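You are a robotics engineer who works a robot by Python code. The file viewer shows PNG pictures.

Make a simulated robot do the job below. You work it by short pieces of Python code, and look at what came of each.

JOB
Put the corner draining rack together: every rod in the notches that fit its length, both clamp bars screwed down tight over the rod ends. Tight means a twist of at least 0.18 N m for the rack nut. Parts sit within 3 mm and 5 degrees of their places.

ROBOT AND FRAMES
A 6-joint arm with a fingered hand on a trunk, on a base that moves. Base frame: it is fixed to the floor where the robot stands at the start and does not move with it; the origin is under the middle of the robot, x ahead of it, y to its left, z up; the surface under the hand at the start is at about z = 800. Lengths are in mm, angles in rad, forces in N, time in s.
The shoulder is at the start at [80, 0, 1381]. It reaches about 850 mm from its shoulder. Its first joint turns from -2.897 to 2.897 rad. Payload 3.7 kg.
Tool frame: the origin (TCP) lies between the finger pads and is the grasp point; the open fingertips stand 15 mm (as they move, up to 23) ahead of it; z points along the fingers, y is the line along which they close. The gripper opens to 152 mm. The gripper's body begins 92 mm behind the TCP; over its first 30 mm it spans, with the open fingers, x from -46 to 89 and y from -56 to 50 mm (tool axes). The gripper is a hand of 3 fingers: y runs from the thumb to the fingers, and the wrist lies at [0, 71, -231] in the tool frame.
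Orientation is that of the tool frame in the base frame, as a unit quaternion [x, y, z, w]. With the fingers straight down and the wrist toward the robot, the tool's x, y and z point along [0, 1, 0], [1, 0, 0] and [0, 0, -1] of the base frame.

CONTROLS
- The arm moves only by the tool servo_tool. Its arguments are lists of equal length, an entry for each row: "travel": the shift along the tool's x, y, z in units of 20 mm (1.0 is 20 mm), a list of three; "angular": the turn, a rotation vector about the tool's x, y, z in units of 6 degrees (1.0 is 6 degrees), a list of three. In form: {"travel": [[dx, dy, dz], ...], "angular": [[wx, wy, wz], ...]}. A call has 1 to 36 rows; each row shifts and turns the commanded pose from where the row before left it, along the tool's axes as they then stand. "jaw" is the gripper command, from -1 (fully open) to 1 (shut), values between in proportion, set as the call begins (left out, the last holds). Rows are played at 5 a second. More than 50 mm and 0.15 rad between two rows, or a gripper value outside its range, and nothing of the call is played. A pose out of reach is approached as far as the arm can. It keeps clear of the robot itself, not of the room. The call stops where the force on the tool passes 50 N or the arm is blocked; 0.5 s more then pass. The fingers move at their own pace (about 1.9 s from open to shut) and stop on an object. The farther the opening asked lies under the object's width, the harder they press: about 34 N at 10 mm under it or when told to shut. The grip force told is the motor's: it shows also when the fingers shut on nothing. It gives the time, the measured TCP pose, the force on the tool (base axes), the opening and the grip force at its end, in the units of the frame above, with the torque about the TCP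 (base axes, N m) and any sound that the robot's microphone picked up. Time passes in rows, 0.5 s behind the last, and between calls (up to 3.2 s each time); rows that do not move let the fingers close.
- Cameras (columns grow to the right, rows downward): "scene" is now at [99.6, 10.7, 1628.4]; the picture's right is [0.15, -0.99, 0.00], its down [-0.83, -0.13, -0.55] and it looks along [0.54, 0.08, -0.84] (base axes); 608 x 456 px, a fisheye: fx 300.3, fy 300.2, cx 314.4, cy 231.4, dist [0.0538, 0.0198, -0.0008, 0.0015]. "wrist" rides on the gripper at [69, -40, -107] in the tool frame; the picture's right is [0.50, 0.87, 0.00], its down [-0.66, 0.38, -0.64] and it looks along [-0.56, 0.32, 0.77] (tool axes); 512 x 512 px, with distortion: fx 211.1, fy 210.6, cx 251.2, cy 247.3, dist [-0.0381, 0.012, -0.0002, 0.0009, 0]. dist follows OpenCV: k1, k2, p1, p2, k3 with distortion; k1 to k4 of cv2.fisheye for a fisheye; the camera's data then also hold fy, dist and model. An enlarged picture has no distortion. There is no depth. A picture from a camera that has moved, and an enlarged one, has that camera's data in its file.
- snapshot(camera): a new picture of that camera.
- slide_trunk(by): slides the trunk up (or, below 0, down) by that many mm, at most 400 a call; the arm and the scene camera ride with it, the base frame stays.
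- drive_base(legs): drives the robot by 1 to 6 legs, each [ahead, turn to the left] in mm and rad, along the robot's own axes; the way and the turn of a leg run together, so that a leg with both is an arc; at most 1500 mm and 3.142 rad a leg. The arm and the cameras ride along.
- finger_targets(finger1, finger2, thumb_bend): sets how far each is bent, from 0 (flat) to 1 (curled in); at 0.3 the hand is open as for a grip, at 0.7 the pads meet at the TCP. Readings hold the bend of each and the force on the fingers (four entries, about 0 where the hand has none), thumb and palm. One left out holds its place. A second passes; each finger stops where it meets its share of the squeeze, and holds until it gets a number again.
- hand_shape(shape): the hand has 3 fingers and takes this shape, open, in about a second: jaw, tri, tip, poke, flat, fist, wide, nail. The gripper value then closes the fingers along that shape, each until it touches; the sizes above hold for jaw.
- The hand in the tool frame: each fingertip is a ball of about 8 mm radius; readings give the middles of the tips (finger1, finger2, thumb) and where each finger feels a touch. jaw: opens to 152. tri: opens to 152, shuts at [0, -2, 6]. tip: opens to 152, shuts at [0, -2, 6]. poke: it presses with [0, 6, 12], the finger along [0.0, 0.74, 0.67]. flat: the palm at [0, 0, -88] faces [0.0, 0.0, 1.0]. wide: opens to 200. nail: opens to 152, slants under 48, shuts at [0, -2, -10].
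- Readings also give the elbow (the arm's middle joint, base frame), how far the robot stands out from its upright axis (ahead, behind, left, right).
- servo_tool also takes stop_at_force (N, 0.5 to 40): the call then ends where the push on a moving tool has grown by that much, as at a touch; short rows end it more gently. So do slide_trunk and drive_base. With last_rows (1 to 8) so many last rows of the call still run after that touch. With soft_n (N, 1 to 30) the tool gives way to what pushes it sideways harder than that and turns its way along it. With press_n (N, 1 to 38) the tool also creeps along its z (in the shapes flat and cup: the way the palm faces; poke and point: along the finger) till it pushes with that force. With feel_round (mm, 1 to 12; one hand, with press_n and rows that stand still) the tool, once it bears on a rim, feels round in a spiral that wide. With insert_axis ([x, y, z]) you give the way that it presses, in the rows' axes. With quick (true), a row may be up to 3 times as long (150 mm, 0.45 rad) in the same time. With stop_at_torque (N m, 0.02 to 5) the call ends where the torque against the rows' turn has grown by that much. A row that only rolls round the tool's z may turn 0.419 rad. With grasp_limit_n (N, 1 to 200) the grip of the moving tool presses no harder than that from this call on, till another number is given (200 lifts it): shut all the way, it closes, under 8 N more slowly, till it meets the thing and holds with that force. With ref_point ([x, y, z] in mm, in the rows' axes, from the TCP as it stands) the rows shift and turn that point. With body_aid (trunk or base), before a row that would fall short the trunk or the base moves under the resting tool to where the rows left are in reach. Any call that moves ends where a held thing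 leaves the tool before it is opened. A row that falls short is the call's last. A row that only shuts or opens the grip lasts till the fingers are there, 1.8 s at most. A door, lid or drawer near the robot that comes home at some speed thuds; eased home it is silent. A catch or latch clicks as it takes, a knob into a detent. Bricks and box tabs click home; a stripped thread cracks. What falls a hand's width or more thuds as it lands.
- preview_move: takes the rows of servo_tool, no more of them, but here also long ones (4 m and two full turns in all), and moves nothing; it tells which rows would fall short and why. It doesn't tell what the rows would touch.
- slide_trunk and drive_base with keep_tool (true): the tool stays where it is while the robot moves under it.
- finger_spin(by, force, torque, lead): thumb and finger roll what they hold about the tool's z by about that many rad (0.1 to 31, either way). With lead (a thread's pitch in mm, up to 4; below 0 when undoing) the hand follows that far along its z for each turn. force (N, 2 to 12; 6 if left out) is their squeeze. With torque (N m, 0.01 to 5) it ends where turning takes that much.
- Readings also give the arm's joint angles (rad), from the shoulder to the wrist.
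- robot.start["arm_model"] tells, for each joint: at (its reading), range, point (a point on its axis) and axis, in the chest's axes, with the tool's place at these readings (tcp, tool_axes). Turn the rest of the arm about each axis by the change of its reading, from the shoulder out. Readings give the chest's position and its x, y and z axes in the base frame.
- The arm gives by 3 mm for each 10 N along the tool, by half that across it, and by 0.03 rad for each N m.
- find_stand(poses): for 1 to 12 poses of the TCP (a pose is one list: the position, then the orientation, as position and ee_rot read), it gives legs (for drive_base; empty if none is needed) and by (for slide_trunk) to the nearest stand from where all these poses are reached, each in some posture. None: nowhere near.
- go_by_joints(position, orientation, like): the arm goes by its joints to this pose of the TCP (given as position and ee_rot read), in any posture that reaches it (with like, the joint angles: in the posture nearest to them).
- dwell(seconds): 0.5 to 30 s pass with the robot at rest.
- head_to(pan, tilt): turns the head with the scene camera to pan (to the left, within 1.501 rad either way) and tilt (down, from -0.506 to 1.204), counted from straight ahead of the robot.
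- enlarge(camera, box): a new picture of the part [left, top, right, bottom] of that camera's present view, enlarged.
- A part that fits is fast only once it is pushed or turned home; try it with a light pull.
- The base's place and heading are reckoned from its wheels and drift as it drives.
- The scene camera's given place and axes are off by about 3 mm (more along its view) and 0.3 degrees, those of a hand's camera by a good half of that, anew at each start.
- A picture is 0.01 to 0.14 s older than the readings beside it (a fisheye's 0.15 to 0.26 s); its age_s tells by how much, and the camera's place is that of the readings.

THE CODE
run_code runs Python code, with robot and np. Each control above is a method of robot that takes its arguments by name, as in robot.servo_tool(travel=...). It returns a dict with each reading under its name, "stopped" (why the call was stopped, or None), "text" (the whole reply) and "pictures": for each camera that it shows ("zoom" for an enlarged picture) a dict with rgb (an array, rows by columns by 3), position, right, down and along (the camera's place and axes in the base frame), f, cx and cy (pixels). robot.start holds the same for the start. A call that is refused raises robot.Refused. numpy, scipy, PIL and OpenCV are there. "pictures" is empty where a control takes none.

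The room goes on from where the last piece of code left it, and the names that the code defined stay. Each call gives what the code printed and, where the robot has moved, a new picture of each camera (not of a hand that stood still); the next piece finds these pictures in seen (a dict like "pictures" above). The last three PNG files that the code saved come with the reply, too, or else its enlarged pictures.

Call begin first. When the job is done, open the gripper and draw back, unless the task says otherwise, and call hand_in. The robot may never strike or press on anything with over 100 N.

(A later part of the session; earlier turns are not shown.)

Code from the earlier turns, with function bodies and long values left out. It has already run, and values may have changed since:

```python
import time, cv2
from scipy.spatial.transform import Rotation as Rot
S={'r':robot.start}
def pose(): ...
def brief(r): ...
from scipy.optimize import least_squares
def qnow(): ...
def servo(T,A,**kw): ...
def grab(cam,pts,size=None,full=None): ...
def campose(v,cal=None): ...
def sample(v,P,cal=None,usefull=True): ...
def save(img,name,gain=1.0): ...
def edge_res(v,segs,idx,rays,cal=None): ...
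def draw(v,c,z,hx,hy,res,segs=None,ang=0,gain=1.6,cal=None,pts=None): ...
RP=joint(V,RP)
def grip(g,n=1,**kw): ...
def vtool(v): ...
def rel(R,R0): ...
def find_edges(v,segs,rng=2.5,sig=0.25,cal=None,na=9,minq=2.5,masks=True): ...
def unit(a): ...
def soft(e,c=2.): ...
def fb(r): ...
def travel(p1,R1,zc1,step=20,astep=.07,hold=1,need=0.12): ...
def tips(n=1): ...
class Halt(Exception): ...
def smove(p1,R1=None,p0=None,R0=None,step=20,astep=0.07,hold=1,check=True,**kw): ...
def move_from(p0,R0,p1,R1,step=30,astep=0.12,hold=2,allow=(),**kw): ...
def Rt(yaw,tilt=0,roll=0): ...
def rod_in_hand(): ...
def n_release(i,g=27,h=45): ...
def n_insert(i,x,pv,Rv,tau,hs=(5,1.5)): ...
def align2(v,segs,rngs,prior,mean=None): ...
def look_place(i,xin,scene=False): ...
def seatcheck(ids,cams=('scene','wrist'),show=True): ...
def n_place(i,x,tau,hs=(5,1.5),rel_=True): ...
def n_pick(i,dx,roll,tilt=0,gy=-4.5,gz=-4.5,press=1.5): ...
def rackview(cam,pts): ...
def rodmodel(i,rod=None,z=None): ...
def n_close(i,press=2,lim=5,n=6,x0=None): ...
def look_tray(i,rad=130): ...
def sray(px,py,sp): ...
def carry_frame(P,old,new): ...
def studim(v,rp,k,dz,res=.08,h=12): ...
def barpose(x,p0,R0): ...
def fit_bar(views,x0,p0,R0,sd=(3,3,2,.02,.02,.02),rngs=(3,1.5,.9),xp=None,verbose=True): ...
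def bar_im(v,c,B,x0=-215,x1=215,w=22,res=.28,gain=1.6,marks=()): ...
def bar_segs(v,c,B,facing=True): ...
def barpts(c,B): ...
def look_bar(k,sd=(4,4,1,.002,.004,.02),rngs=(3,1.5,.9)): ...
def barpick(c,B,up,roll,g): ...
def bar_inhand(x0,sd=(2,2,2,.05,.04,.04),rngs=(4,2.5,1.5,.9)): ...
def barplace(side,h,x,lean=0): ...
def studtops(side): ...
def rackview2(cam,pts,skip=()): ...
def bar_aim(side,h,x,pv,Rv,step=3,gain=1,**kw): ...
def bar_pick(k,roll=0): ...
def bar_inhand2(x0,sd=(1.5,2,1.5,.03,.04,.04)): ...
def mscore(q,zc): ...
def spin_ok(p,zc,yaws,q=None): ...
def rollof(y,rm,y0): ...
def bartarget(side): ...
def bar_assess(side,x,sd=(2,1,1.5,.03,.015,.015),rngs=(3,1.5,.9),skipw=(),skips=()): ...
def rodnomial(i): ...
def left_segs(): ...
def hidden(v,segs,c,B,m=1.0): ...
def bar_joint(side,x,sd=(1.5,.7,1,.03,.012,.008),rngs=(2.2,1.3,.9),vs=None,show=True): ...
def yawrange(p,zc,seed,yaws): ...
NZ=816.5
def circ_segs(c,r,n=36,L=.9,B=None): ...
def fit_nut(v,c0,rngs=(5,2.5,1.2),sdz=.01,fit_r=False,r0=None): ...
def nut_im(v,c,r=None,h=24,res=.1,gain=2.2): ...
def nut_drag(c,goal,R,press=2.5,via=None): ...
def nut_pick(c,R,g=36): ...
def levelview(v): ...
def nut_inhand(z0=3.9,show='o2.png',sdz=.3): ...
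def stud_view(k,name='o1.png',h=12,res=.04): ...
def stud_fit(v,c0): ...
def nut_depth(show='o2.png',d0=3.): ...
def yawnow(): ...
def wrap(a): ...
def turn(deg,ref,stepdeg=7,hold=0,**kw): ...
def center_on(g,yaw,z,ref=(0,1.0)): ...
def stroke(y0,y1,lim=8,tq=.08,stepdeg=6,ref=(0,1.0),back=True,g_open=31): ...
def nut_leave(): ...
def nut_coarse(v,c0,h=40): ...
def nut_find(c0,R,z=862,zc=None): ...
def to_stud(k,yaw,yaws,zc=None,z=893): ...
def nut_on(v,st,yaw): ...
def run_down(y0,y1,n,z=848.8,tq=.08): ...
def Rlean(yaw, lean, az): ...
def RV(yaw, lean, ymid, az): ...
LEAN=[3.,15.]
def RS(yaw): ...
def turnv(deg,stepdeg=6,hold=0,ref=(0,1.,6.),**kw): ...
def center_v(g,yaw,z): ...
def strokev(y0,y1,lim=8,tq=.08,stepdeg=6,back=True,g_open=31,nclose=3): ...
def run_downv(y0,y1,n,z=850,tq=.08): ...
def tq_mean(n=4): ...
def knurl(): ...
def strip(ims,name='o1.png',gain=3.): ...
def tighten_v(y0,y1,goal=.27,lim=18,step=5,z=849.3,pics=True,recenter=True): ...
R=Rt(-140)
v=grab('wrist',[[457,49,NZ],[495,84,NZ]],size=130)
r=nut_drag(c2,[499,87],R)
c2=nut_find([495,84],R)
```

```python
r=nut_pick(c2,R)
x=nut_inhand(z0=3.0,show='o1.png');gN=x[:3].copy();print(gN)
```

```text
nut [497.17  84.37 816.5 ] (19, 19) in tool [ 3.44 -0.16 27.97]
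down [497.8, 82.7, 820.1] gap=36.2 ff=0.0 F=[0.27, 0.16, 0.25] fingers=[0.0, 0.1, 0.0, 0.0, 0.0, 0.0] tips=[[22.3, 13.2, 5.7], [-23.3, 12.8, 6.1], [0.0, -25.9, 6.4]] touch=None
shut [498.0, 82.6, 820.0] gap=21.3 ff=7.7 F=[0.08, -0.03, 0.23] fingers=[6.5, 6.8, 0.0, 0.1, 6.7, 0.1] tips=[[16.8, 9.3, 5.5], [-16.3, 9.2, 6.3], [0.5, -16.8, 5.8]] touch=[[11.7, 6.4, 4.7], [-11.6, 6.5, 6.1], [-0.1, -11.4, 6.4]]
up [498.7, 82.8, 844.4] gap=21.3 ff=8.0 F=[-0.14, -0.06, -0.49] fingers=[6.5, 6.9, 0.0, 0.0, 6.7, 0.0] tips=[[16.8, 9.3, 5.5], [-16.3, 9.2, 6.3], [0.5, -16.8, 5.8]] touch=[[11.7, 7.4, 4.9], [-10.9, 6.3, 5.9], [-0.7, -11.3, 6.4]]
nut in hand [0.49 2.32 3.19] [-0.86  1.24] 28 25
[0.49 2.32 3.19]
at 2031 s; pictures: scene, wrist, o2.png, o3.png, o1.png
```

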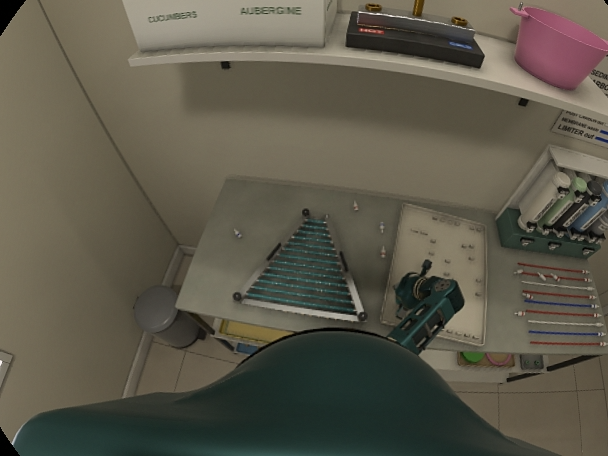

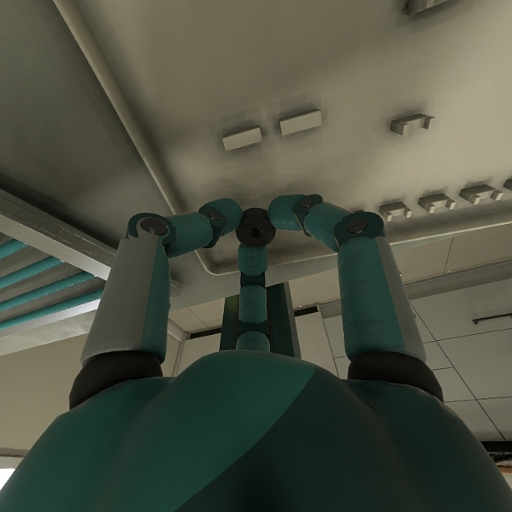

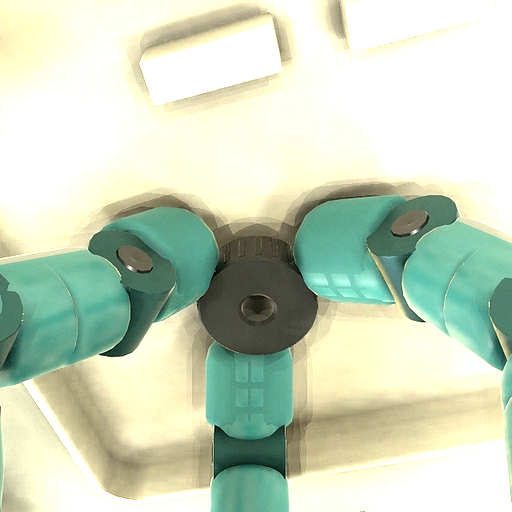

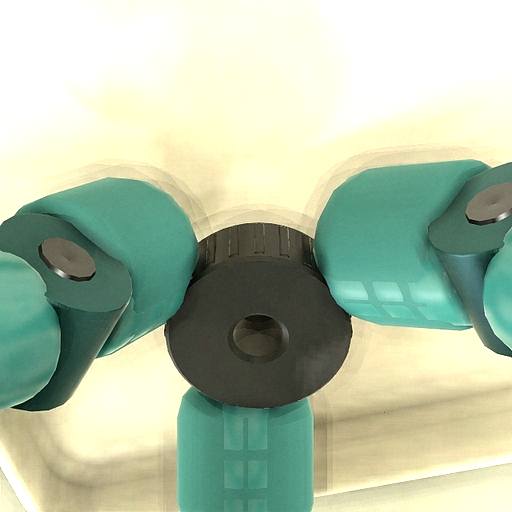

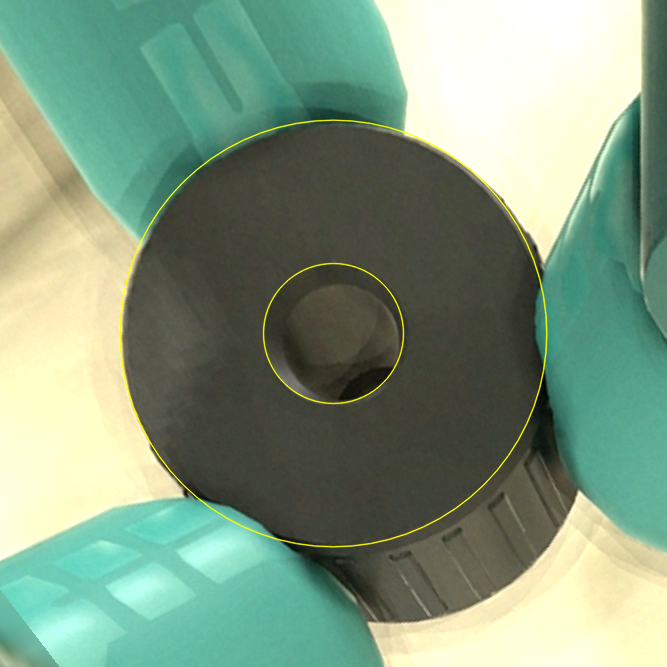

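```python
smove(np.r_[pose()[0][:2],902],step=12)
r=travel([650,260,902],Rt(212),1250,step=22);print(brief(r))
v,cs=to_stud(1,220,[205,235],zc=1110,z=890);print(cs)
x=nut_inhand(z0=3.0,show=None);gN=x[:3].copy()
```

```text
t=2039.5 pos=[649.5, 260.4, 900.1] q=[0.874, -0.485, 0.001, -0.001] F=[-0.1, 0.1, -1.0] T=[-0.01, 0.02, -0.05] gap=21.1 ff=7.9 stop=None
t=2048.1 pos=[779.2, 369.4, 888.2] q=[0.907, -0.42, 0.001, -0.001] F=[0.1, 0.0, 0.2] T=[0.0, 0.02, 0.01] gap=21.5 ff=8.1 stop=None [0.349, -0.349]
[779.2  368.96 843.41]
nut in hand [0.48 2.35 3.29] [-0.93  1.23] 27 20
at 2048 s; pictures: scene, wrist, o1.png
```

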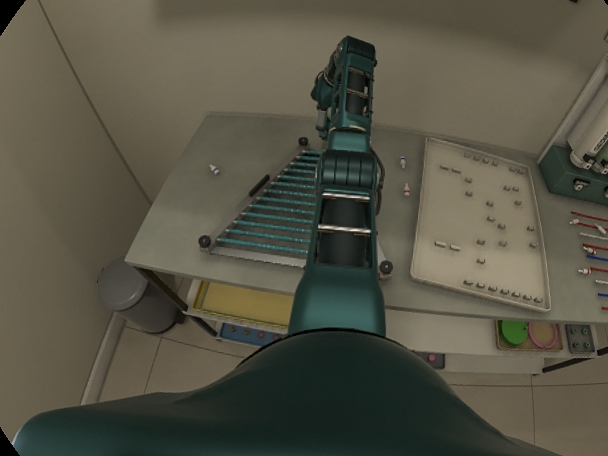

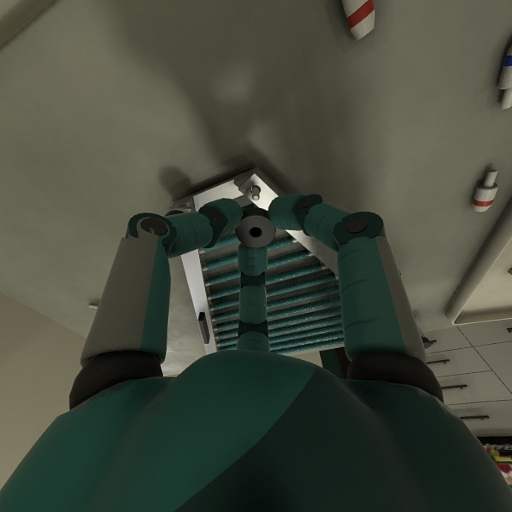

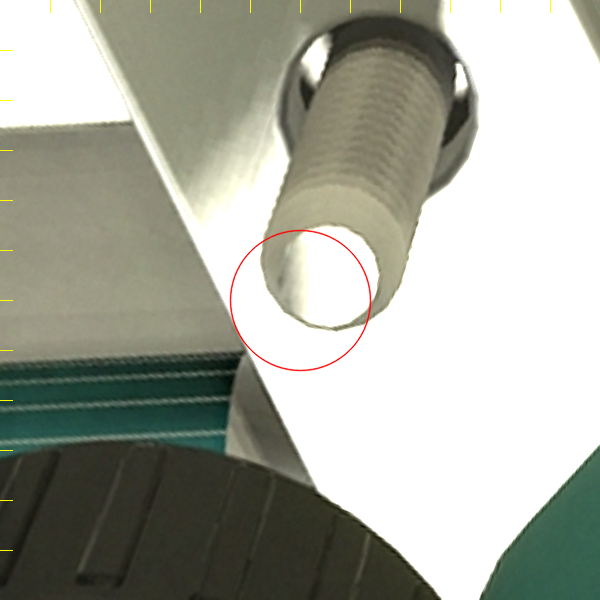

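```python
print(vtool(v)[0])
st=cs+[.8,-1.16,0]
pv,Rv=vtool(v);R=Rt(220);tg=np.r_[st[:2],866]-R@gN
r=move_from(pv,Rv,tg,R,step=4,hold=3);print(tg,r['position'])
r=move_from(tg,R,tg-[0,0,18],R,step=1,hold=3,stop_at_force=2.5);print(r['position'],r['force'],fb(r))
print(tq_mean(1))
print(nut_depth('o1.png',d0=max(4,r['position'][2]-846.6)))
```

```text
[778.98 371.44 888.71]
[781.49 369.67 869.29] [781.8, 368.0, 868.9]
STOP stopped in row 21: the force on the tool changed by as much as was ask [781.8, 369.3, 850.9]
[781.8, 369.3, 850.9] [1.1, -0.4, -1.7] gap=20.9 ff=8.3 F=[0.55, -0.05, -0.37] fingers=[7.2, 6.8, 0.1, 0.0, 7.2, 0.0] tips=[[16.8, 9.3, 5.5], [-16.9, 8.6, 5.6], [0.5, -16.8, 5.8]] touch=[[11.6, 6.5, 5.5], [-11.1, 6.1, 6.4], [0.5, -10.9, 6.3]]
(array([0.02, 0.04, 0.01]), array([ 0.83, -0.64, -1.38]), array([0.01]))
nut top centre in tool [1.09 2.   3.19] stud tip under top by 3.4 score 1.59
(np.float64(3.3999999999999737), array([1.09, 2.  , 3.19]))
at 2056 s; pictures: scene, wrist, o1.png
```

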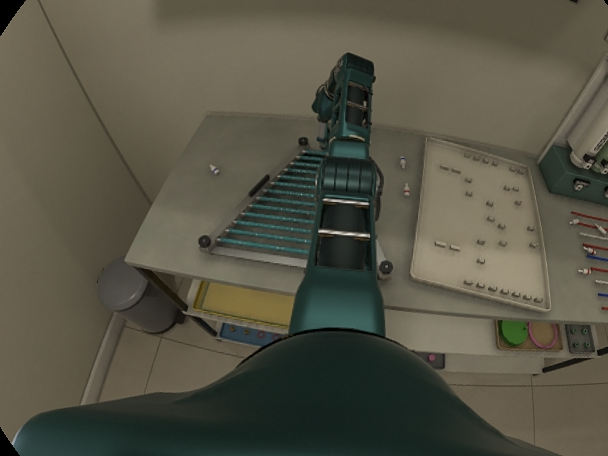

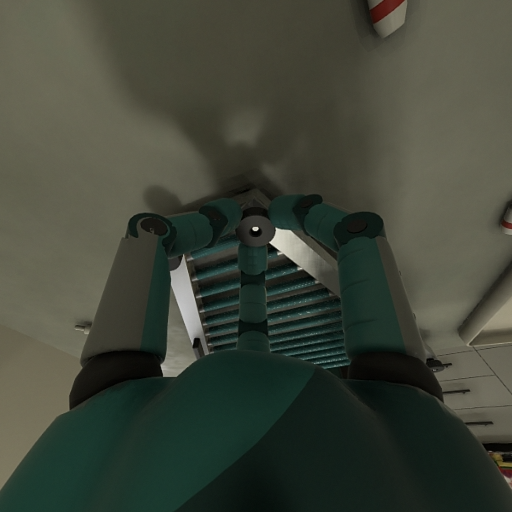

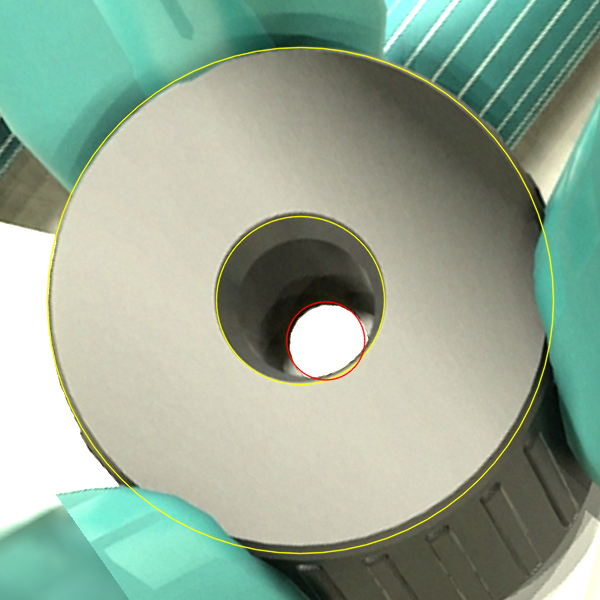

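```python
r=turn(16,(0.5,2.),5,stop_at_torque=.08);print(brief(r),yawnow())
LEAN[:]=[3.,9.]
r=grip(31,3);DEPTH=[3.7];d,g=nut_depth(None,d0=3.7)
r=center_v(g,226,850.5);r=center_v(nut_depth(None,3.7)[1],250,850.5);print(brief(r),qnow(),yawnow())
print(run_downv(250,203,16,z=850.3))
```

```text
t=2056.9 pos=[782.8, 367.9, 851.6] q=[0.841, -0.54, -0.005, 0.0] F=[-1.3, 0.3, 0.7] T=[0.06, 0.01, 0.03] gap=20.9 ff=8.1 stop=None -155.40714766825113
nut top centre in tool [-0.06  2.7   4.59] stud tip under top by 3.65 score 1.51
nut top centre in tool [-0.2   1.18  2.79] stud tip under top by 3.7 score 2.05
t=2061.0 pos=[780.3, 366.8, 851.9] q=[0.984, -0.174, 0.024, -0.011] F=[-0.2, 0.3, 0.5] T=[-0.03, 0.02, -0.02] gap=30.0 ff=0.1 stop=None [ 0.01  1.31  0.    0.48  0.65 -1.45  1.98] -110.01841401420627
  t=2064.7 gap 19.8 f 7.5,6.8,7.2 F0 [0.  0.2 0.1] turned 47 deg, Tz 0.03->0.02 F [0.0, 0.2, -0.6] z 850.7  [] 
  t=2071.3 gap 22.4 f 5.1,4.3,4.4 F0 [ 0.5 -0.4  0.2] turned 47 deg, Tz -0.01->0.0 F [-1.6, -0.8, 0.1] z 851.8  [] 
  t=2077.1 gap 22.4 f 5.7,4.4,4.2 F0 [-0.  -0.1  0.2] turned 47 deg, Tz 0.01->0.0 F [-0.6, 0.5, -0.5] z 850.8  [] 
nut top centre in tool [-0.87  1.66  5.29] stud tip under top by 3.95 score 2.07
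  t=2083.9 gap 22.7 f 6.4,5.8,4.2 F0 [ 0.4 -0.4  0. ] turned 47 deg, Tz 0.01->0.03 F [-2.5, -0.5, 0.0] z 848.2  [] 
nut top centre in tool [-0.12  1.62  2.14] stud tip under top by 3.65 score 1.86
  t=2090.2 gap 18.7 f 6.2,4.4,6.9 F0 [0.6 0.1 0.3] turned 47 deg, Tz 0.0->0.04 F [1.7, 2.8, -1.5] z 848.6  [] 
  t=2096.9 gap 21.9 f 5.3,5.5,5.1 F0 [-0.   0.   0.2] turned 47 deg, Tz 0.0->0.02 F [-1.0, 1.7, 0.9] z 848.6  [] 
  t=2103.1 gap 22.3 f 5.6,5.3,4.0 F0 [-0.1 -0.7  0.3] turned 47 deg, Tz -0.05->-0.01 F [-0.4, -0.3, -0.4] z 849.8  [] 
  t=2109.8 gap 20.4 f 7.0,5.6,4.9 F0 [ 0.8 -0.7  0.2] turned 47 deg, Tz 0.02->0.05 F [0.6, 0.5, -0.2] z 849.9  [] 
nut top centre in tool [1.4  0.48 1.64] stud tip under top by 3.05 score 1.85
  t=2116.7 gap 21.7 f 4.7,5.3,6.2 F0 [0.5 0.3 0.4] turned 46 deg, Tz 0.01->0.04 F [-1.4, -0.5, 0.1] z 851.5  [] 
  t=2123.2 gap 19.2 f 5.6,6.5,5.6 F0 [-0.6 -0.1  0.3] turned 47 deg, Tz 0.03->0.06 F [-1.2, -0.1, -0.1] z 851.5  [] 
  t=2129.5 gap 24.2 f 6.3,7.1,6.3 F0 [-0.2 -0.1 -0. ] turned 47 deg, Tz -0.04->0.03 F [-2.8, -1.3, 0.0] z 851.1  [] 
  t=2136.1 gap 21.8 f 4.3,5.8,4.8 F0 [-0.4 -0.1  0. ] turned 47 deg, Tz 0.0->0.02 F [-2.2, -1.9, 0.6] z 851.4  [] 
nut top centre in tool [-1.94  2.4   4.04] stud tip under top by 2.65 score 2.01
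  t=2142.8 gap 22.8 f 4.2,5.1,4.4 F0 [-0.2 -0.3  0.3] turned 46 deg, Tz -0.03->-0.04 F [-2.7, -0.2, -0.4] z 848.7  [] 
nut top centre in tool [-2.38  2.08  6.44] stud tip under top by 2.95 score 1.86
  t=2149.1 gap 21.7 f 5.2,4.3,5.0 F0 [-0.1 -0.1  0.8] turned 47 deg, Tz 0.05->-0.02 F [-0.3, 1.0, 0.5] z 848.8  [] 
nut top centre in tool [-2.23  0.39  1.34] stud tip under top by -2.7 score 0.02
  t=2156.9 gap 21.2 f 5.0,4.8,5.3 F0 [-0.6  0.   0.2] turned 47 deg, Tz 0.01->0.07 F [2.2, 3.6, 0.1] z 850.9  [] 
  t=2163.9 gap 19.7 f 6.3,5.1,4.6 F0 [ 0.  -0.3  0. ] turned 48 deg, Tz 0.01->0.07 F [3.5, 1.4, -0.4] z 850.1  [] 
nut top centre in tool [-1.73  4.   10.59] stud tip under top by 3.0 score 1.2
False
at 2167 s; pictures: scene, wrist, o2.png
```

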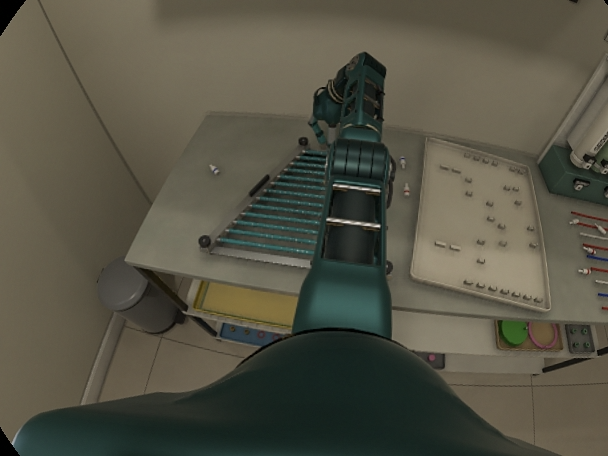

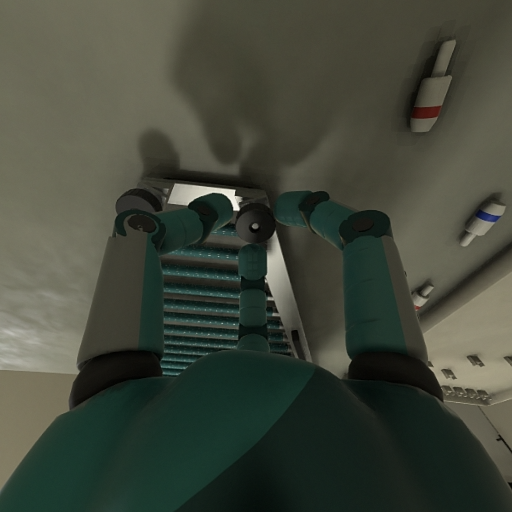

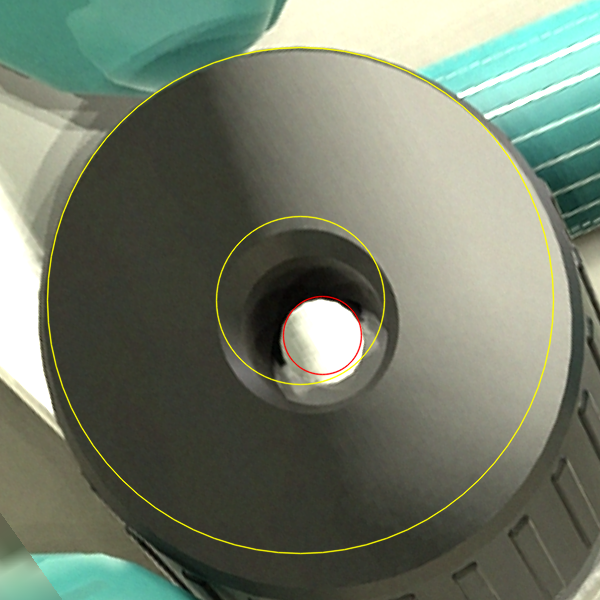

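```python
def nut_depth(show='o2.png',d0=None):
    p,R=pose();v,Q=levelview(grab('wrist',[p+R@[0,0,4]],size=60));cam=campose(v)[0]
    _,u=circ_segs(np.zeros(3),1);m0=u@unit(cam*[1,1,0])<.1
    mod=lambda c:np.r_[circ_segs(c,12.65)[0][m0],circ_segs(c,4.15,12,.5)[0]]
    best=None
    for z0 in (2.5,5.5):
        c=Q@[-.5,1,z0]
        for rg in (4,2,1,.6,.4):
            idx,rays,s=find_edges(v,mod(c),rg,minq=2,masks=False)
            if len(idx)<6: break
            fz=.05 if rg>=4 else 3
            o=least_squares(lambda z:np.r_[soft(edge_res(v,mod(z),idx,rays)/(.1*max(1,rg)),2),(z-c)/[5,5,fz]],c);c=o.x
        if len(idx)>=6:
            n_=int((np.abs(edge_res(v,mod(c),idx,rays))<.12).sum())
            if best is None or n_>best[0]: best=(n_,c)
    if best is None: raise Halt('nut not found')
    n_,c=best
    ds=np.arange(-2,6,.05);t=np.arange(24)*np.pi/12;U=np.c_[np.cos(t),np.sin(t),0*t];sc_=[]
    for d in ds:
        g=lambda r:np.log(sample(v,c-[0,0,d]+r*U).mean(-1)+8);sc_.append(np.abs(np.mean(g(1.7)-g(2.2))))
    d=ds[int(np.argmax(sc_))];im=nut_im(v,c,12.65,h=15,res=.05,gain=3);n=im.shape[0]//2;off=(cam-c)[:2]*d/(cam[2]-c[2]+d)
    cv2.circle(im,(int((n-off[1]/.05)*16),int((n-off[0]/.05)*16)),int(1.95/.05*16),(255,0,0),1,cv2.LINE_AA,4)
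    if show: save(im,show)
    g=Q.T@c;print('nut top centre in tool',g,'inl',n_,'stud tip under top by',round(d,2),'score',round(max(sc_),2),'z read',p[2]);return d,g
for i in range(3): d,g=nut_depth('o1.png')
```

```text
nut top centre in tool [3.38 0.53 3.65] inl 24 stud tip under top by 2.0 score 1.76 z read 851.3
nut top centre in tool [3.78 0.23 3.04] inl 24 stud tip under top by 1.9 score 1.7 z read 851.3
nut top centre in tool [3.55 0.4  3.38] inl 24 stud tip under top by 1.95 score 1.73 z read 851.3
at 2167 s; pictures: o1.png
```

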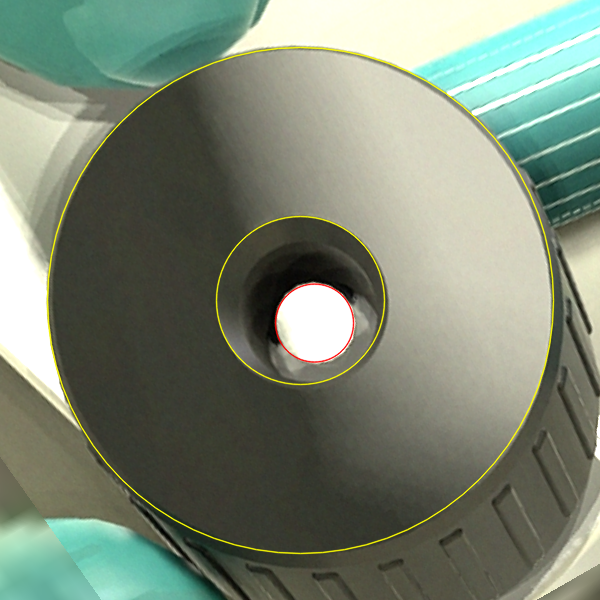

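```python
def nut_depth(show='o2.png',d0=None):
    p,R=pose();v,Q=levelview(grab('wrist',[p+R@[0,0,4]],size=60));cam=campose(v)[0]
    nz=Q@R.T@[0,0,1.];ax=np.cross([0,0,1.],nz);B=Rot.from_rotvec(ax).as_matrix()
    _,u=circ_segs(np.zeros(3),1);m0=u@unit(cam*[1,1,0])<.1
    mod=lambda c:np.r_[circ_segs(c,12.65,B=B)[0][m0],circ_segs(c,4.15,12,.5,B)[0]]
    best=None
    for z0 in (2.5,5.5):
        c=Q@[-.5,1,z0]
        for rg in (4,2,1,.6,.4):
            idx,rays,s=find_edges(v,mod(c),rg,minq=2,masks=False)
            if len(idx)<6: break
            fz=.05 if rg>=4 else 3
            o=least_squares(lambda z:np.r_[soft(edge_res(v,mod(z),idx,rays)/(.1*max(1,rg)),2),(z-c)/[5,5,fz]],c);c=o.x
        if len(idx)>=6:
            n_=int((np.abs(edge_res(v,mod(c),idx,rays))<.12).sum())
            if best is None or n_>best[0]: best=(n_,c)
    if best is None: raise Halt('nut not found')
    n_,c=best
    ds=np.arange(-2,6,.05);t=np.arange(24)*np.pi/12;U=np.c_[np.cos(t),np.sin(t),0*t]@B.T;sc_=[]
    for d in ds:
        g=lambda r:np.log(sample(v,c-nz*d+r*U).mean(-1)+8);sc_.append(np.abs(np.mean(g(1.7)-g(2.2))))
    d=ds[int(np.argmax(sc_))];im=nut_im(v,c,12.65,h=15,res=.05,gain=3)
    if show: save(im,show)
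    g=Q.T@c;print('nut top centre in tool',g,'inl',n_,'stud tip under top by',round(d,2),'score',round(max(sc_),2),'z read',p[2]);return d,g
for i in range(3): d,g=nut_depth('o1.png')
print(tips())
```

```text
nut top centre in tool [3.42 0.48 3.98] inl 19 stud tip under top by 1.8 score 1.72 z read 851.3
nut top centre in tool [3.36 0.52 4.07] inl 19 stud tip under top by 1.85 score 1.7 z read 851.3
nut top centre in tool [3.55 0.4  3.82] inl 20 stud tip under top by 1.45 score 1.7 z read 851.3
[[ 20.2  11.8   5.8]
 [-20.9  12.2   6.4]
 [ -0.9 -23.9   6.9]]
at 2167 s; pictures: o1.png
```

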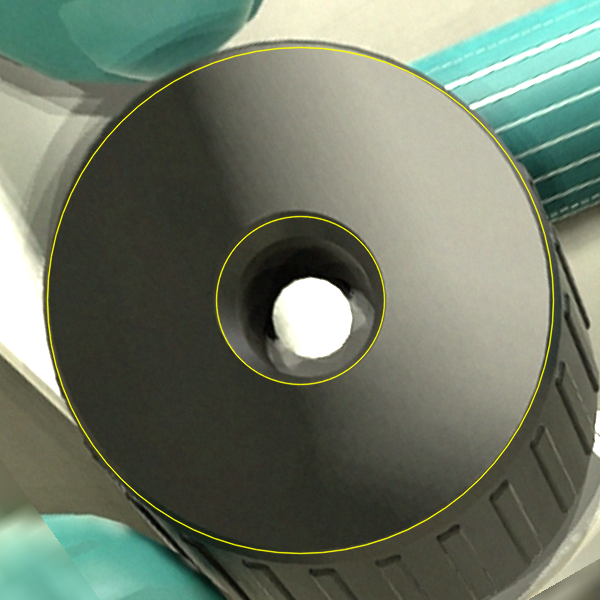

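```python
r=center_v(np.array([2.2,1.2,5]),250,850);d,g=nut_depth('o1.png');DEPTH[0]=1.9
def run_downv(y0,y1,n,z=850,tq=.08):
    for k in range(n):
        r,a_,st=strokev(y0,y1,tq=tq)
        if st: return True
        if k%4==3 or abs(r['position'][2]-z)>2.2:
            d,g=nut_depth('o2.png');DEPTH[0]=d
            if np.hypot(g[0]+.3,g[1]-1.3)>1.5 or abs(S['r']['position'][2]-z)>1.6 or np.linalg.norm(rel(pose()[1],RS(yawnow())))>1.2: center_v(g+[-.5,.3,0],y0,z)
    return False
print(run_downv(250,203,20,z=849.8))
```

```text
nut top centre in tool [ 0.7  -0.56  3.67] inl 21 stud tip under top by 1.9 score 2.02 z read 850.7
  t=2171.5 gap 19.8 f 7.5,6.8,8.9 F0 [0.1 1.1 0.4] turned 47 deg, Tz -0.04->-0.02 F [0.2, 2.3, -0.4] z 848.8  [] 
  t=2177.6 gap 21.1 f 5.8,4.4,5.7 F0 [ 0.3 -0.   0.4] turned 47 deg, Tz 0.01->0.03 F [-0.1, 0.2, 0.0] z 848.5  [] 
  t=2184.1 gap 24.3 f 5.2,5.2,4.4 F0 [-0.4 -0.2  0.6] turned 46 deg, Tz 0.0->0.05 F [-2.2, 3.0, -0.2] z 847.4  [] 
  t=2190.2 gap 23.3 f 4.9,3.9,4.6 F0 [ 0.3 -0.   0.3] turned 47 deg, Tz 0.0->0.01 F [-0.9, 1.8, 0.0] z 848.6  [] 
nut top centre in tool [0.1  0.2  3.73] inl 21 stud tip under top by 1.35 score 1.97 z read 849.4
  t=2196.6 gap 24.1 f 6.0,6.3,5.8 F0 [-0.1 -0.1  0.2] turned 47 deg, Tz -0.04->0.02 F [-0.1, 1.1, 0.4] z 848.8  [] 
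  t=2203.2 gap 23.9 f 5.3,3.9,4.6 F0 [ 0.5 -0.   0.1] turned 47 deg, Tz 0.03->0.02 F [-0.5, 1.2, 0.2] z 848.4  [] 
  t=2209.6 gap 23.9 f 5.3,4.3,5.6 F0 [0.3 0.  0.4] turned 47 deg, Tz -0.02->0.03 F [-0.9, -0.7, 0.0] z 848.4  [] 
  t=2215.7 gap 22.0 f 5.5,4.1,4.9 F0 [0.4 0.1 0.1] turned 47 deg, Tz 0.01->0.03 F [-0.6, 0.0, 0.3] z 848.5  [] 
nut top centre in tool [1.45 0.18 3.54] inl 21 stud tip under top by 0.8 score 1.91 z read 849.0
  t=2222.9 gap 21.4 f 4.2,5.6,4.9 F0 [-0.6  0.4  0.2] turned 47 deg, Tz -0.04->0.03 F [-0.7, 0.0, 0.6] z 848.6  [] 
  t=2229.0 gap 22.2 f 7.6,7.1,6.8 F0 [ 0.2 -0.2  0.5] turned 47 deg, Tz 0.02->0.03 F [-3.7, -0.5, 0.8] z 848.1  [] 
  t=2235.2 gap 21.2 f 4.8,5.7,6.1 F0 [0.1 0.4 0.3] turned 47 deg, Tz -0.01->0.08 F [-0.6, -0.1, -0.6] z 849.9  [] 
  t=2241.3 gap 22.6 f 4.3,5.6,5.2 F0 [-0.2  0.2  0.4] turned 47 deg, Tz 0.04->0.03 F [-1.0, -0.1, -0.9] z 849.5  [] 
nut top centre in tool [-0.73  0.56  4.45] inl 20 stud tip under top by 0.05 score 2.01 z read 849.4
  t=2247.4 gap 21.5 f 7.2,8.9,7.2 F0 [-0.5  0.   0.8] turned 47 deg, Tz -0.03->0.04 F [-1.7, 0.6, 0.0] z 848.7  [] 
  t=2253.7 gap 22.4 f 4.4,4.9,5.2 F0 [ 0.4  0.1 -0. ] turned 47 deg, Tz 0.05->0.03 F [-1.7, -0.2, -0.4] z 850.1  [] 
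  t=2259.9 gap 21.9 f 5.0,6.6,3.7 F0 [-0.6 -0.3 -0.1] turned 46 deg, Tz 0.0->0.02 F [-4.0, 0.1, 0.2] z 849.3  [] 
  t=2267.2 gap 22.6 f 4.6,5.7,4.7 F0 [-0.5 -0.2  0.3] turned 47 deg, Tz 0.01->0.1 F [-1.8, -1.6, -0.5] z 850.2  [] 
nut top centre in tool [-0.48  0.6   5.92] inl 21 stud tip under top by -0.35 score 1.97 z read 849.3
  t=2273.5 gap 22.1 f 4.8,4.3,4.9 F0 [ 0.1 -0.   0.2] turned 18 deg, Tz -0.01->0.05 F [-0.9, 1.1, -0.8] z 848.9 STOP stopped in row 4: the torque grew by the amount asked; the commanded pose i [] 
True
at 2274 s; pictures: scene, wrist, o1.png, o2.png
```

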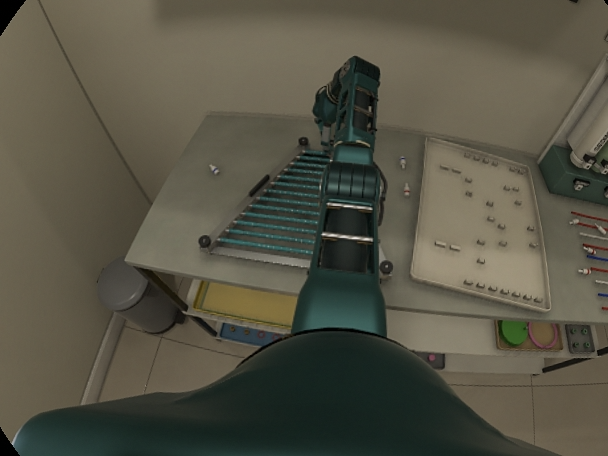

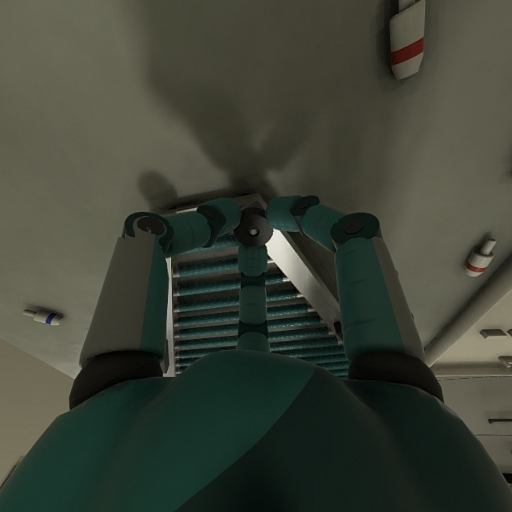

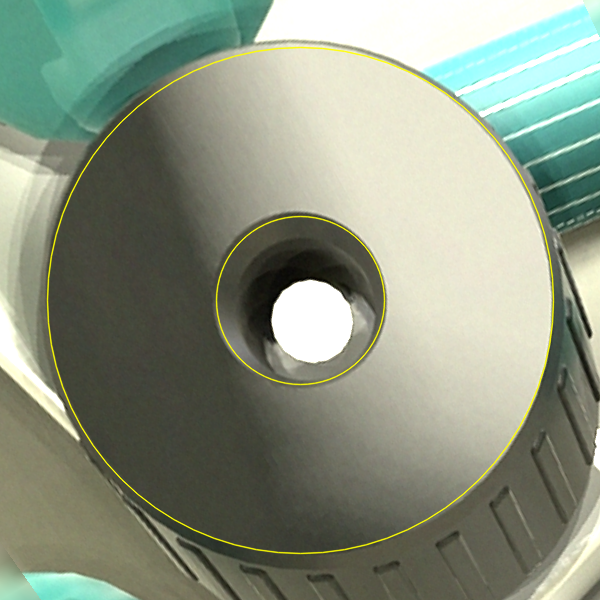

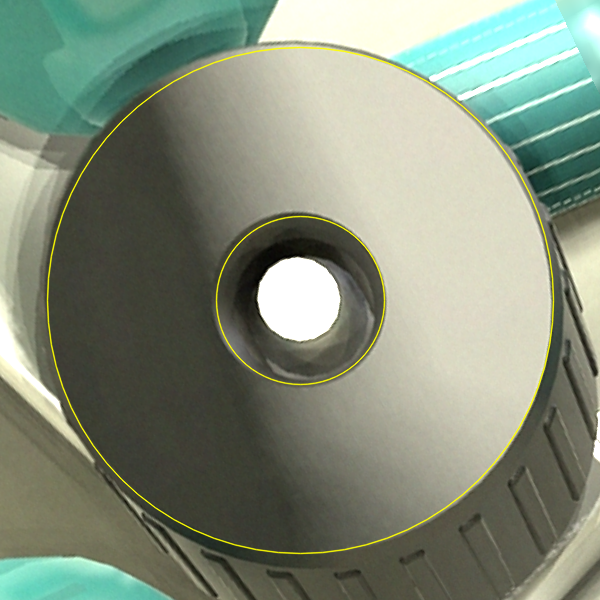

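```python
def tighten_v(y0,y1,goal=.28,lim=20,step=7,z=849.2,pics=True,recenter=True):
    r=grip(31,4);r=turnv(-wrap(y0-yawnow()),10,hold=1)
    if recenter: d,g=nut_depth('o2.png');r=center_v(g+[-.5,.3,0],y0,z)
    T0=tq_mean(2)[0][2]
    r=servo([[0,0,0]]*9,[[0,0,0]]*9,jaw=1,grasp_limit_n=lim);print('zero',round(T0,3),fb(r)[:110]);ims=[knurl()] if pics else []
    while wrap(yawnow()-y1)>2:
        r=turnv(min(step,wrap(yawnow()-y1)),2.5,stop_at_torque=.25);t1=r['ft_torque'][2];st=r['stopped'];snd=r.get('sound','');T,F,Tz=tq_mean(2);Tm=np.mean(np.r_[t1,Tz])
        print(' ',round(yawnow(),1),st and st[:50],'Tz',t1,Tz,round(Tm,3),'F',F,r['finger forces'],r['finger_gap'],snd)
        if pics: ims.append(knurl())
        if Tm>goal: break
    if pics: strip(ims)
    return Tm
for i in range(3):
    T=tighten_v(250,203)
    if T>.28: break
```

```text
nut top centre in tool [-1.4   0.6   5.19] inl 20 stud tip under top by -0.35 score 2.03 z read 849.2
zero 0.0 gap=23.2 ff=20.6 F=[-0.49, 0.07, 0.32] fingers=[17.4, 18.8, 0.0, 0.0, 16.2, 0.1] tips=[[16.5, 8.3, 4.7], [-15.
  -116.6 None Tz 0.1 [0.11 0.09] 0.1 F [-3.21 -0.4  -0.15] [18.2, 18.9, 0.0, 0.1, 15.5, 0.0] 23.2 
  -123.6 None Tz 0.14 [0.1  0.09] 0.11 F [-3.11 -0.87 -0.28] [19.4, 18.6, 0.0, 0.1, 14.7, 0.0] 23.2 
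  -130.8 None Tz 0.12 [0.11 0.14] 0.123 F [-1.96  0.62 -0.07] [19.3, 17.9, 0.0, 0.0, 15.7, 0.0] 23.1 
  -137.8 None Tz 0.09 [0.15 0.13] 0.123 F [-3.92 -0.45 -0.04] [20.1, 19.1, 0.0, 0.0, 13.9, 0.0] 23.3 
  -144.6 None Tz 0.07 [0.04 0.04] 0.05 F [-4.15 -0.87  0.02] [17.7, 19.2, 0.0, 0.0, 14.4, 0.1] 22.5 
  -151.6 None Tz 0.15 [0.14 0.09] 0.127 F [-4.36 -0.15 -0.18] [17.2, 19.5, 0.1, 0.1, 14.9, 0.0] 22.6 
  -156.9 None Tz 0.14 [0.12 0.12] 0.127 F [-1.84 -0.34 -0.01] [17.5, 18.7, 0.0, 0.0, 16.5, 0.1] 22.5 
nut top centre in tool [1.27 1.2  5.29] inl 21 stud tip under top by -0.6 score 1.78 z read 849.9
zero 0.025 gap=20.7 ff=19.6 F=[0.64, -0.51, 0.16] fingers=[16.8, 18.3, 0.0, 0.0, 16.6, 0.0] tips=[[14.1, 7.3, 5.8], [-15.
  -116.6 None Tz 0.06 [0.05 0.06] 0.057 F [0.6  0.04 0.07] [19.3, 20.4, 0.1, 0.0, 14.3, 0.0] 20.7 
  -123.5 None Tz 0.13 [0.1  0.14] 0.123 F [ 0.39 -0.45  0.35] [18.8, 20.1, 0.1, 0.0, 14.8, 0.0] 20.6 
  -130.5 None Tz 0.19 [0.16 0.11] 0.153 F [-1.12 -0.78 -0.19] [17.7, 18.0, 0.0, 0.1, 16.8, 0.0] 20.8 
  -137.3 None Tz 0.14 [0.18 0.16] 0.16 F [-3.   -1.38  0.22] [18.1, 19.5, 0.1, 0.0, 16.1, 0.0] 20.8 
  -144.4 None Tz 0.18 [0.18 0.16] 0.173 F [-3.19 -1.75 -0.13] [18.2, 19.7, 0.0, 0.0, 15.8, 0.1] 20.8 
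  -151.3 None Tz 0.21 [0.2  0.13] 0.18 F [-3.33 -3.04  0.3 ] [18.6, 18.9, 0.0, 0.1, 14.5, 0.0] 21.0 
  -156.9 None Tz 0.21 [0.17 0.18] 0.187 F [-3.29 -2.86 -0.27] [18.8, 18.7, 0.0, 0.1, 14.6, 0.1] 20.5 
nut top centre in tool [-1.25  2.05  3.76] inl 21 stud tip under top by -0.5 score 1.62 z read 847.9
zero 0.005 gap=24.2 ff=20.0 F=[-0.28, 0.61, -0.08] fingers=[17.2, 17.5, 0.0, 0.0, 16.6, 0.0] tips=[[15.7, 9.1, 5.2], [-15
  -116.9 None Tz 0.02 [0.01 0.04] 0.023 F [-0.93 -0.29 -2.2 ] [16.3, 17.4, 0.0, 0.1, 16.4, 0.0] 23.7 
  -123.6 None Tz 0.14 [0.14 0.12] 0.133 F [-1.33 -0.45 -1.99] [16.4, 17.3, 0.0, 0.0, 15.6, 0.0] 23.7 
  -130.8 None Tz 0.23 [0.18 0.17] 0.193 F [-1.62  0.14 -2.35] [16.5, 18.3, 0.0, 0.1, 16.7, 0.0] 23.6 
  -137.5 None Tz 0.19 [0.2  0.21] 0.2 F [-0.93 -0.49 -0.52] [17.1, 18.2, 0.0, 0.1, 17.1, 0.0] 23.6 
  -144.6 None Tz 0.18 [0.2  0.18] 0.187 F [-0.7  -0.28 -0.4 ] [17.2, 17.8, 0.1, 0.0, 16.8, 0.0] 23.0 
  -151.5 None Tz 0.28 [0.24 0.24] 0.253 F [-0.22  0.15  0.01] [18.1, 18.3, 0.0, 0.1, 17.9, 0.0] 23.5 
  -157.3 None Tz 0.27 [0.3  0.21] 0.26 F [-0.47 -0.1   0.04] [18.5, 19.4, 0.0, 0.0, 18.1, 0.0] 24.1
at 2343 s; pictures: scene, wrist, o2.png, o1.png
```

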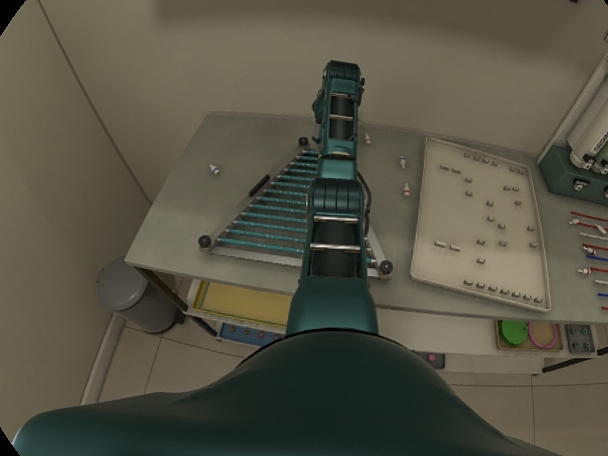

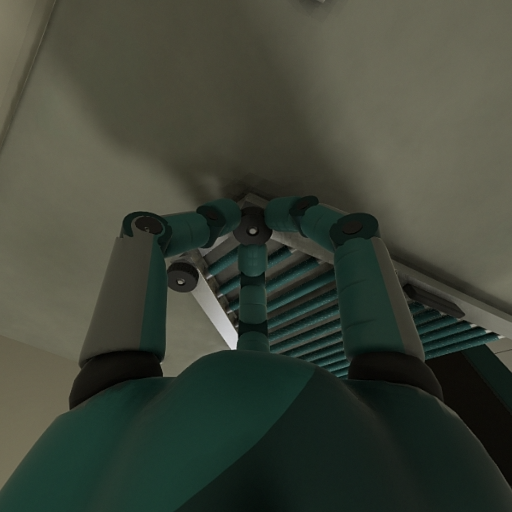

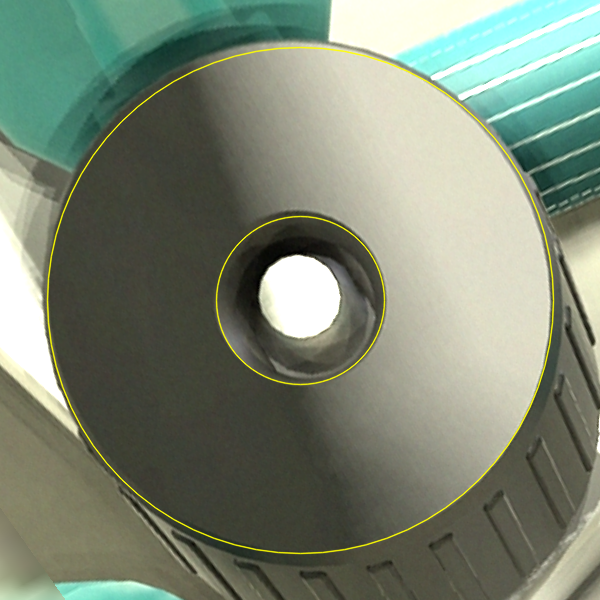

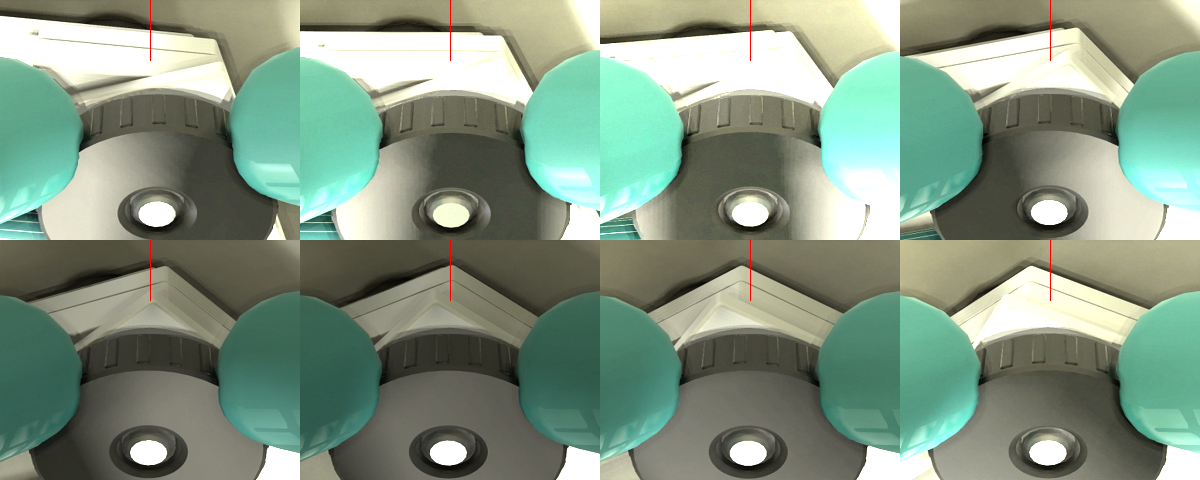

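```python
T=tighten_v(250,208,goal=.285,step=6)
```

```text
nut top centre in tool [-0.58  0.72  4.62] inl 20 stud tip under top by -0.6 score 1.89 z read 848.7
zero -0.01 gap=24.2 ff=20.4 F=[0.94, 0.54, 0.05] fingers=[16.9, 17.3, 0.1, 0.0, 14.6, 0.0] tips=[[16.3, 9.2, 5.3], [-17.0
  -115.9 None Tz 0.08 [0.02 0.04] 0.047 F [ 2.96  0.32 -0.33] [16.9, 15.8, 0.0, 0.0, 17.3, 0.0] 23.8 
  -121.5 None Tz 0.15 [0.11 0.13] 0.13 F [-0.19  0.12 -0.34] [16.9, 16.7, 0.0, 0.0, 16.4, 0.0] 23.8 
  -127.4 None Tz 0.25 [0.18 0.16] 0.197 F [ 0.02 -0.02 -0.03] [17.4, 17.0, 0.0, 0.1, 17.1, 0.0] 23.8 
  -133.4 None Tz 0.27 [0.22 0.24] 0.243 F [-1.2  -0.15 -0.2 ] [17.6, 18.4, 0.0, 0.1, 17.1, 0.0] 23.8 
  -139.5 None Tz 0.31 [0.25 0.22] 0.26 F [-0.92 -0.27 -0.17] [18.1, 18.7, 0.1, 0.0, 17.7, 0.0] 23.8 
  -145.3 None Tz 0.27 [0.29 0.23] 0.263 F [-0.63 -0.81 -0.4 ] [17.9, 18.2, 0.1, 0.0, 17.6, 0.0] 23.7 
  -151.3 None Tz 0.3 [0.25 0.2 ] 0.25 F [-1.16 -0.37 -1.66] [17.8, 18.3, 0.0, 0.0, 18.3, 0.0] 23.7
at 2365 s; pictures: scene, wrist, o2.png, o1.png
```

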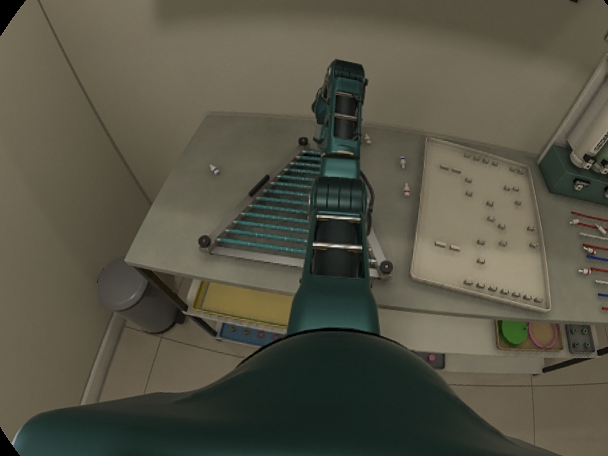

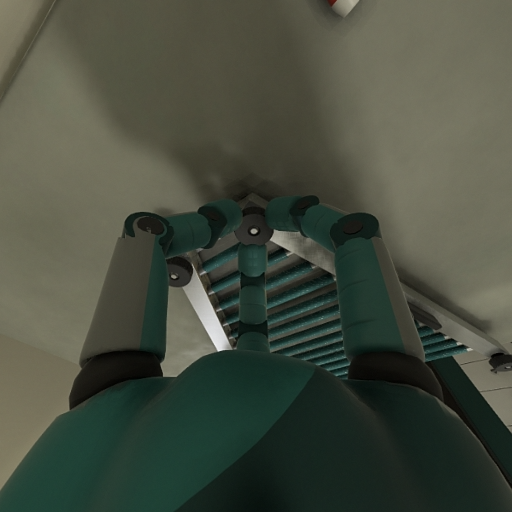

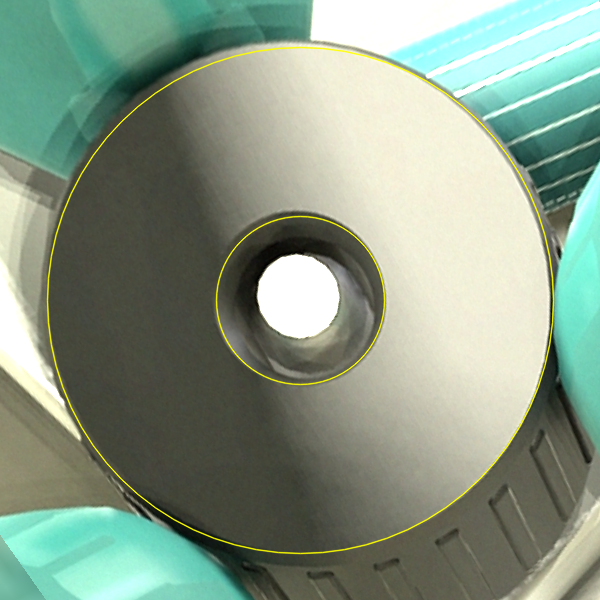

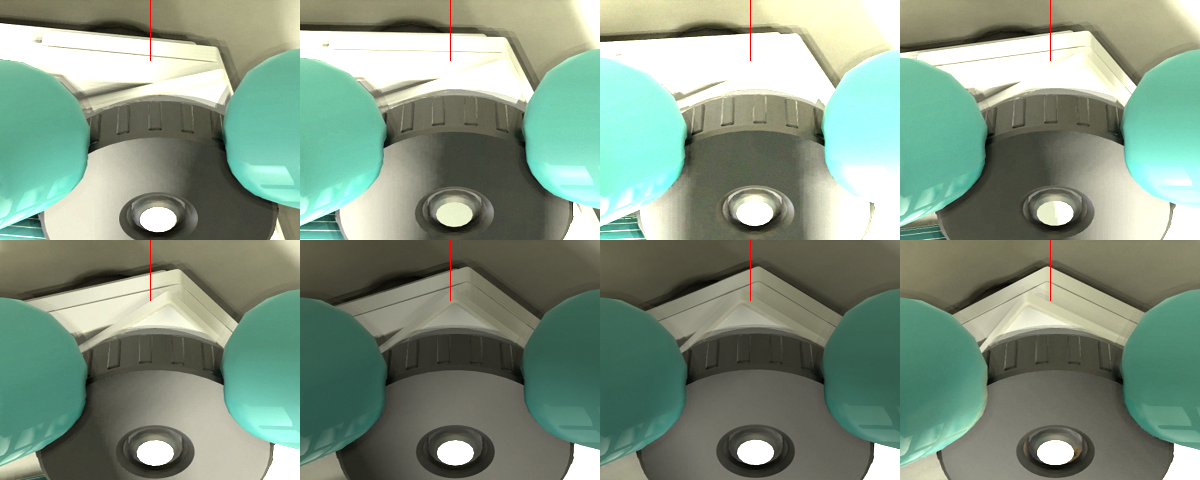

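```python
r=grip(33,4);r=nut_leave();print(brief(r))
smove(np.r_[pose()[0][:2],903],step=10)
r=travel([620,280,905],Rt(225),1300,step=22);print(brief(r))
LEAN[:]=[0,0]
r=travel([448,200,900],Rt(-95),1460,step=22);print(brief(r))
r=grip(40,3)
r=smove([447.5,200,868],Rt(-95),step=6,hold=3)
def nut_world(c0,show='o1.png'):
    c0=np.r_[c0[:2],RP[3]+18.6];v=grab('wrist',[c0],size=80);c,rr,q=fit_nut(v,c0,rngs=(6,3,1.2),r0=12.7);print('nut at',c,q);save(nut_im(v,c,rr,h=25,res=.08),show);return v,c,q
v,c,q=nut_world([447,200])
```

```text
t=2370.8 pos=[783.1, 366.7, 893.4] q=[0.857, -0.514, 0.027, -0.005] F=[0.7, 1.0, 0.3] T=[-0.01, 0.02, 0.0] gap=34.3 ff=0.1 stop=None
t=2377.5 pos=[620.8, 280.5, 905.9] q=[0.923, -0.384, 0.003, 0.0] F=[0.4, -0.7, 0.0] T=[0.0, 0.03, 0.01] gap=34.7 ff=0.1 stop=None
t=2383.6 pos=[444.3, 200.3, 899.6] q=[0.999, -0.043, 0.001, -0.002] F=[0.2, 0.3, 0.1] T=[-0.02, 0.01, -0.02] gap=34.7 ff=0.0 stop=None
nut at [446.4  200.12 843.01] (20, 18)
at 2387 s; pictures: scene, wrist, o1.png
```

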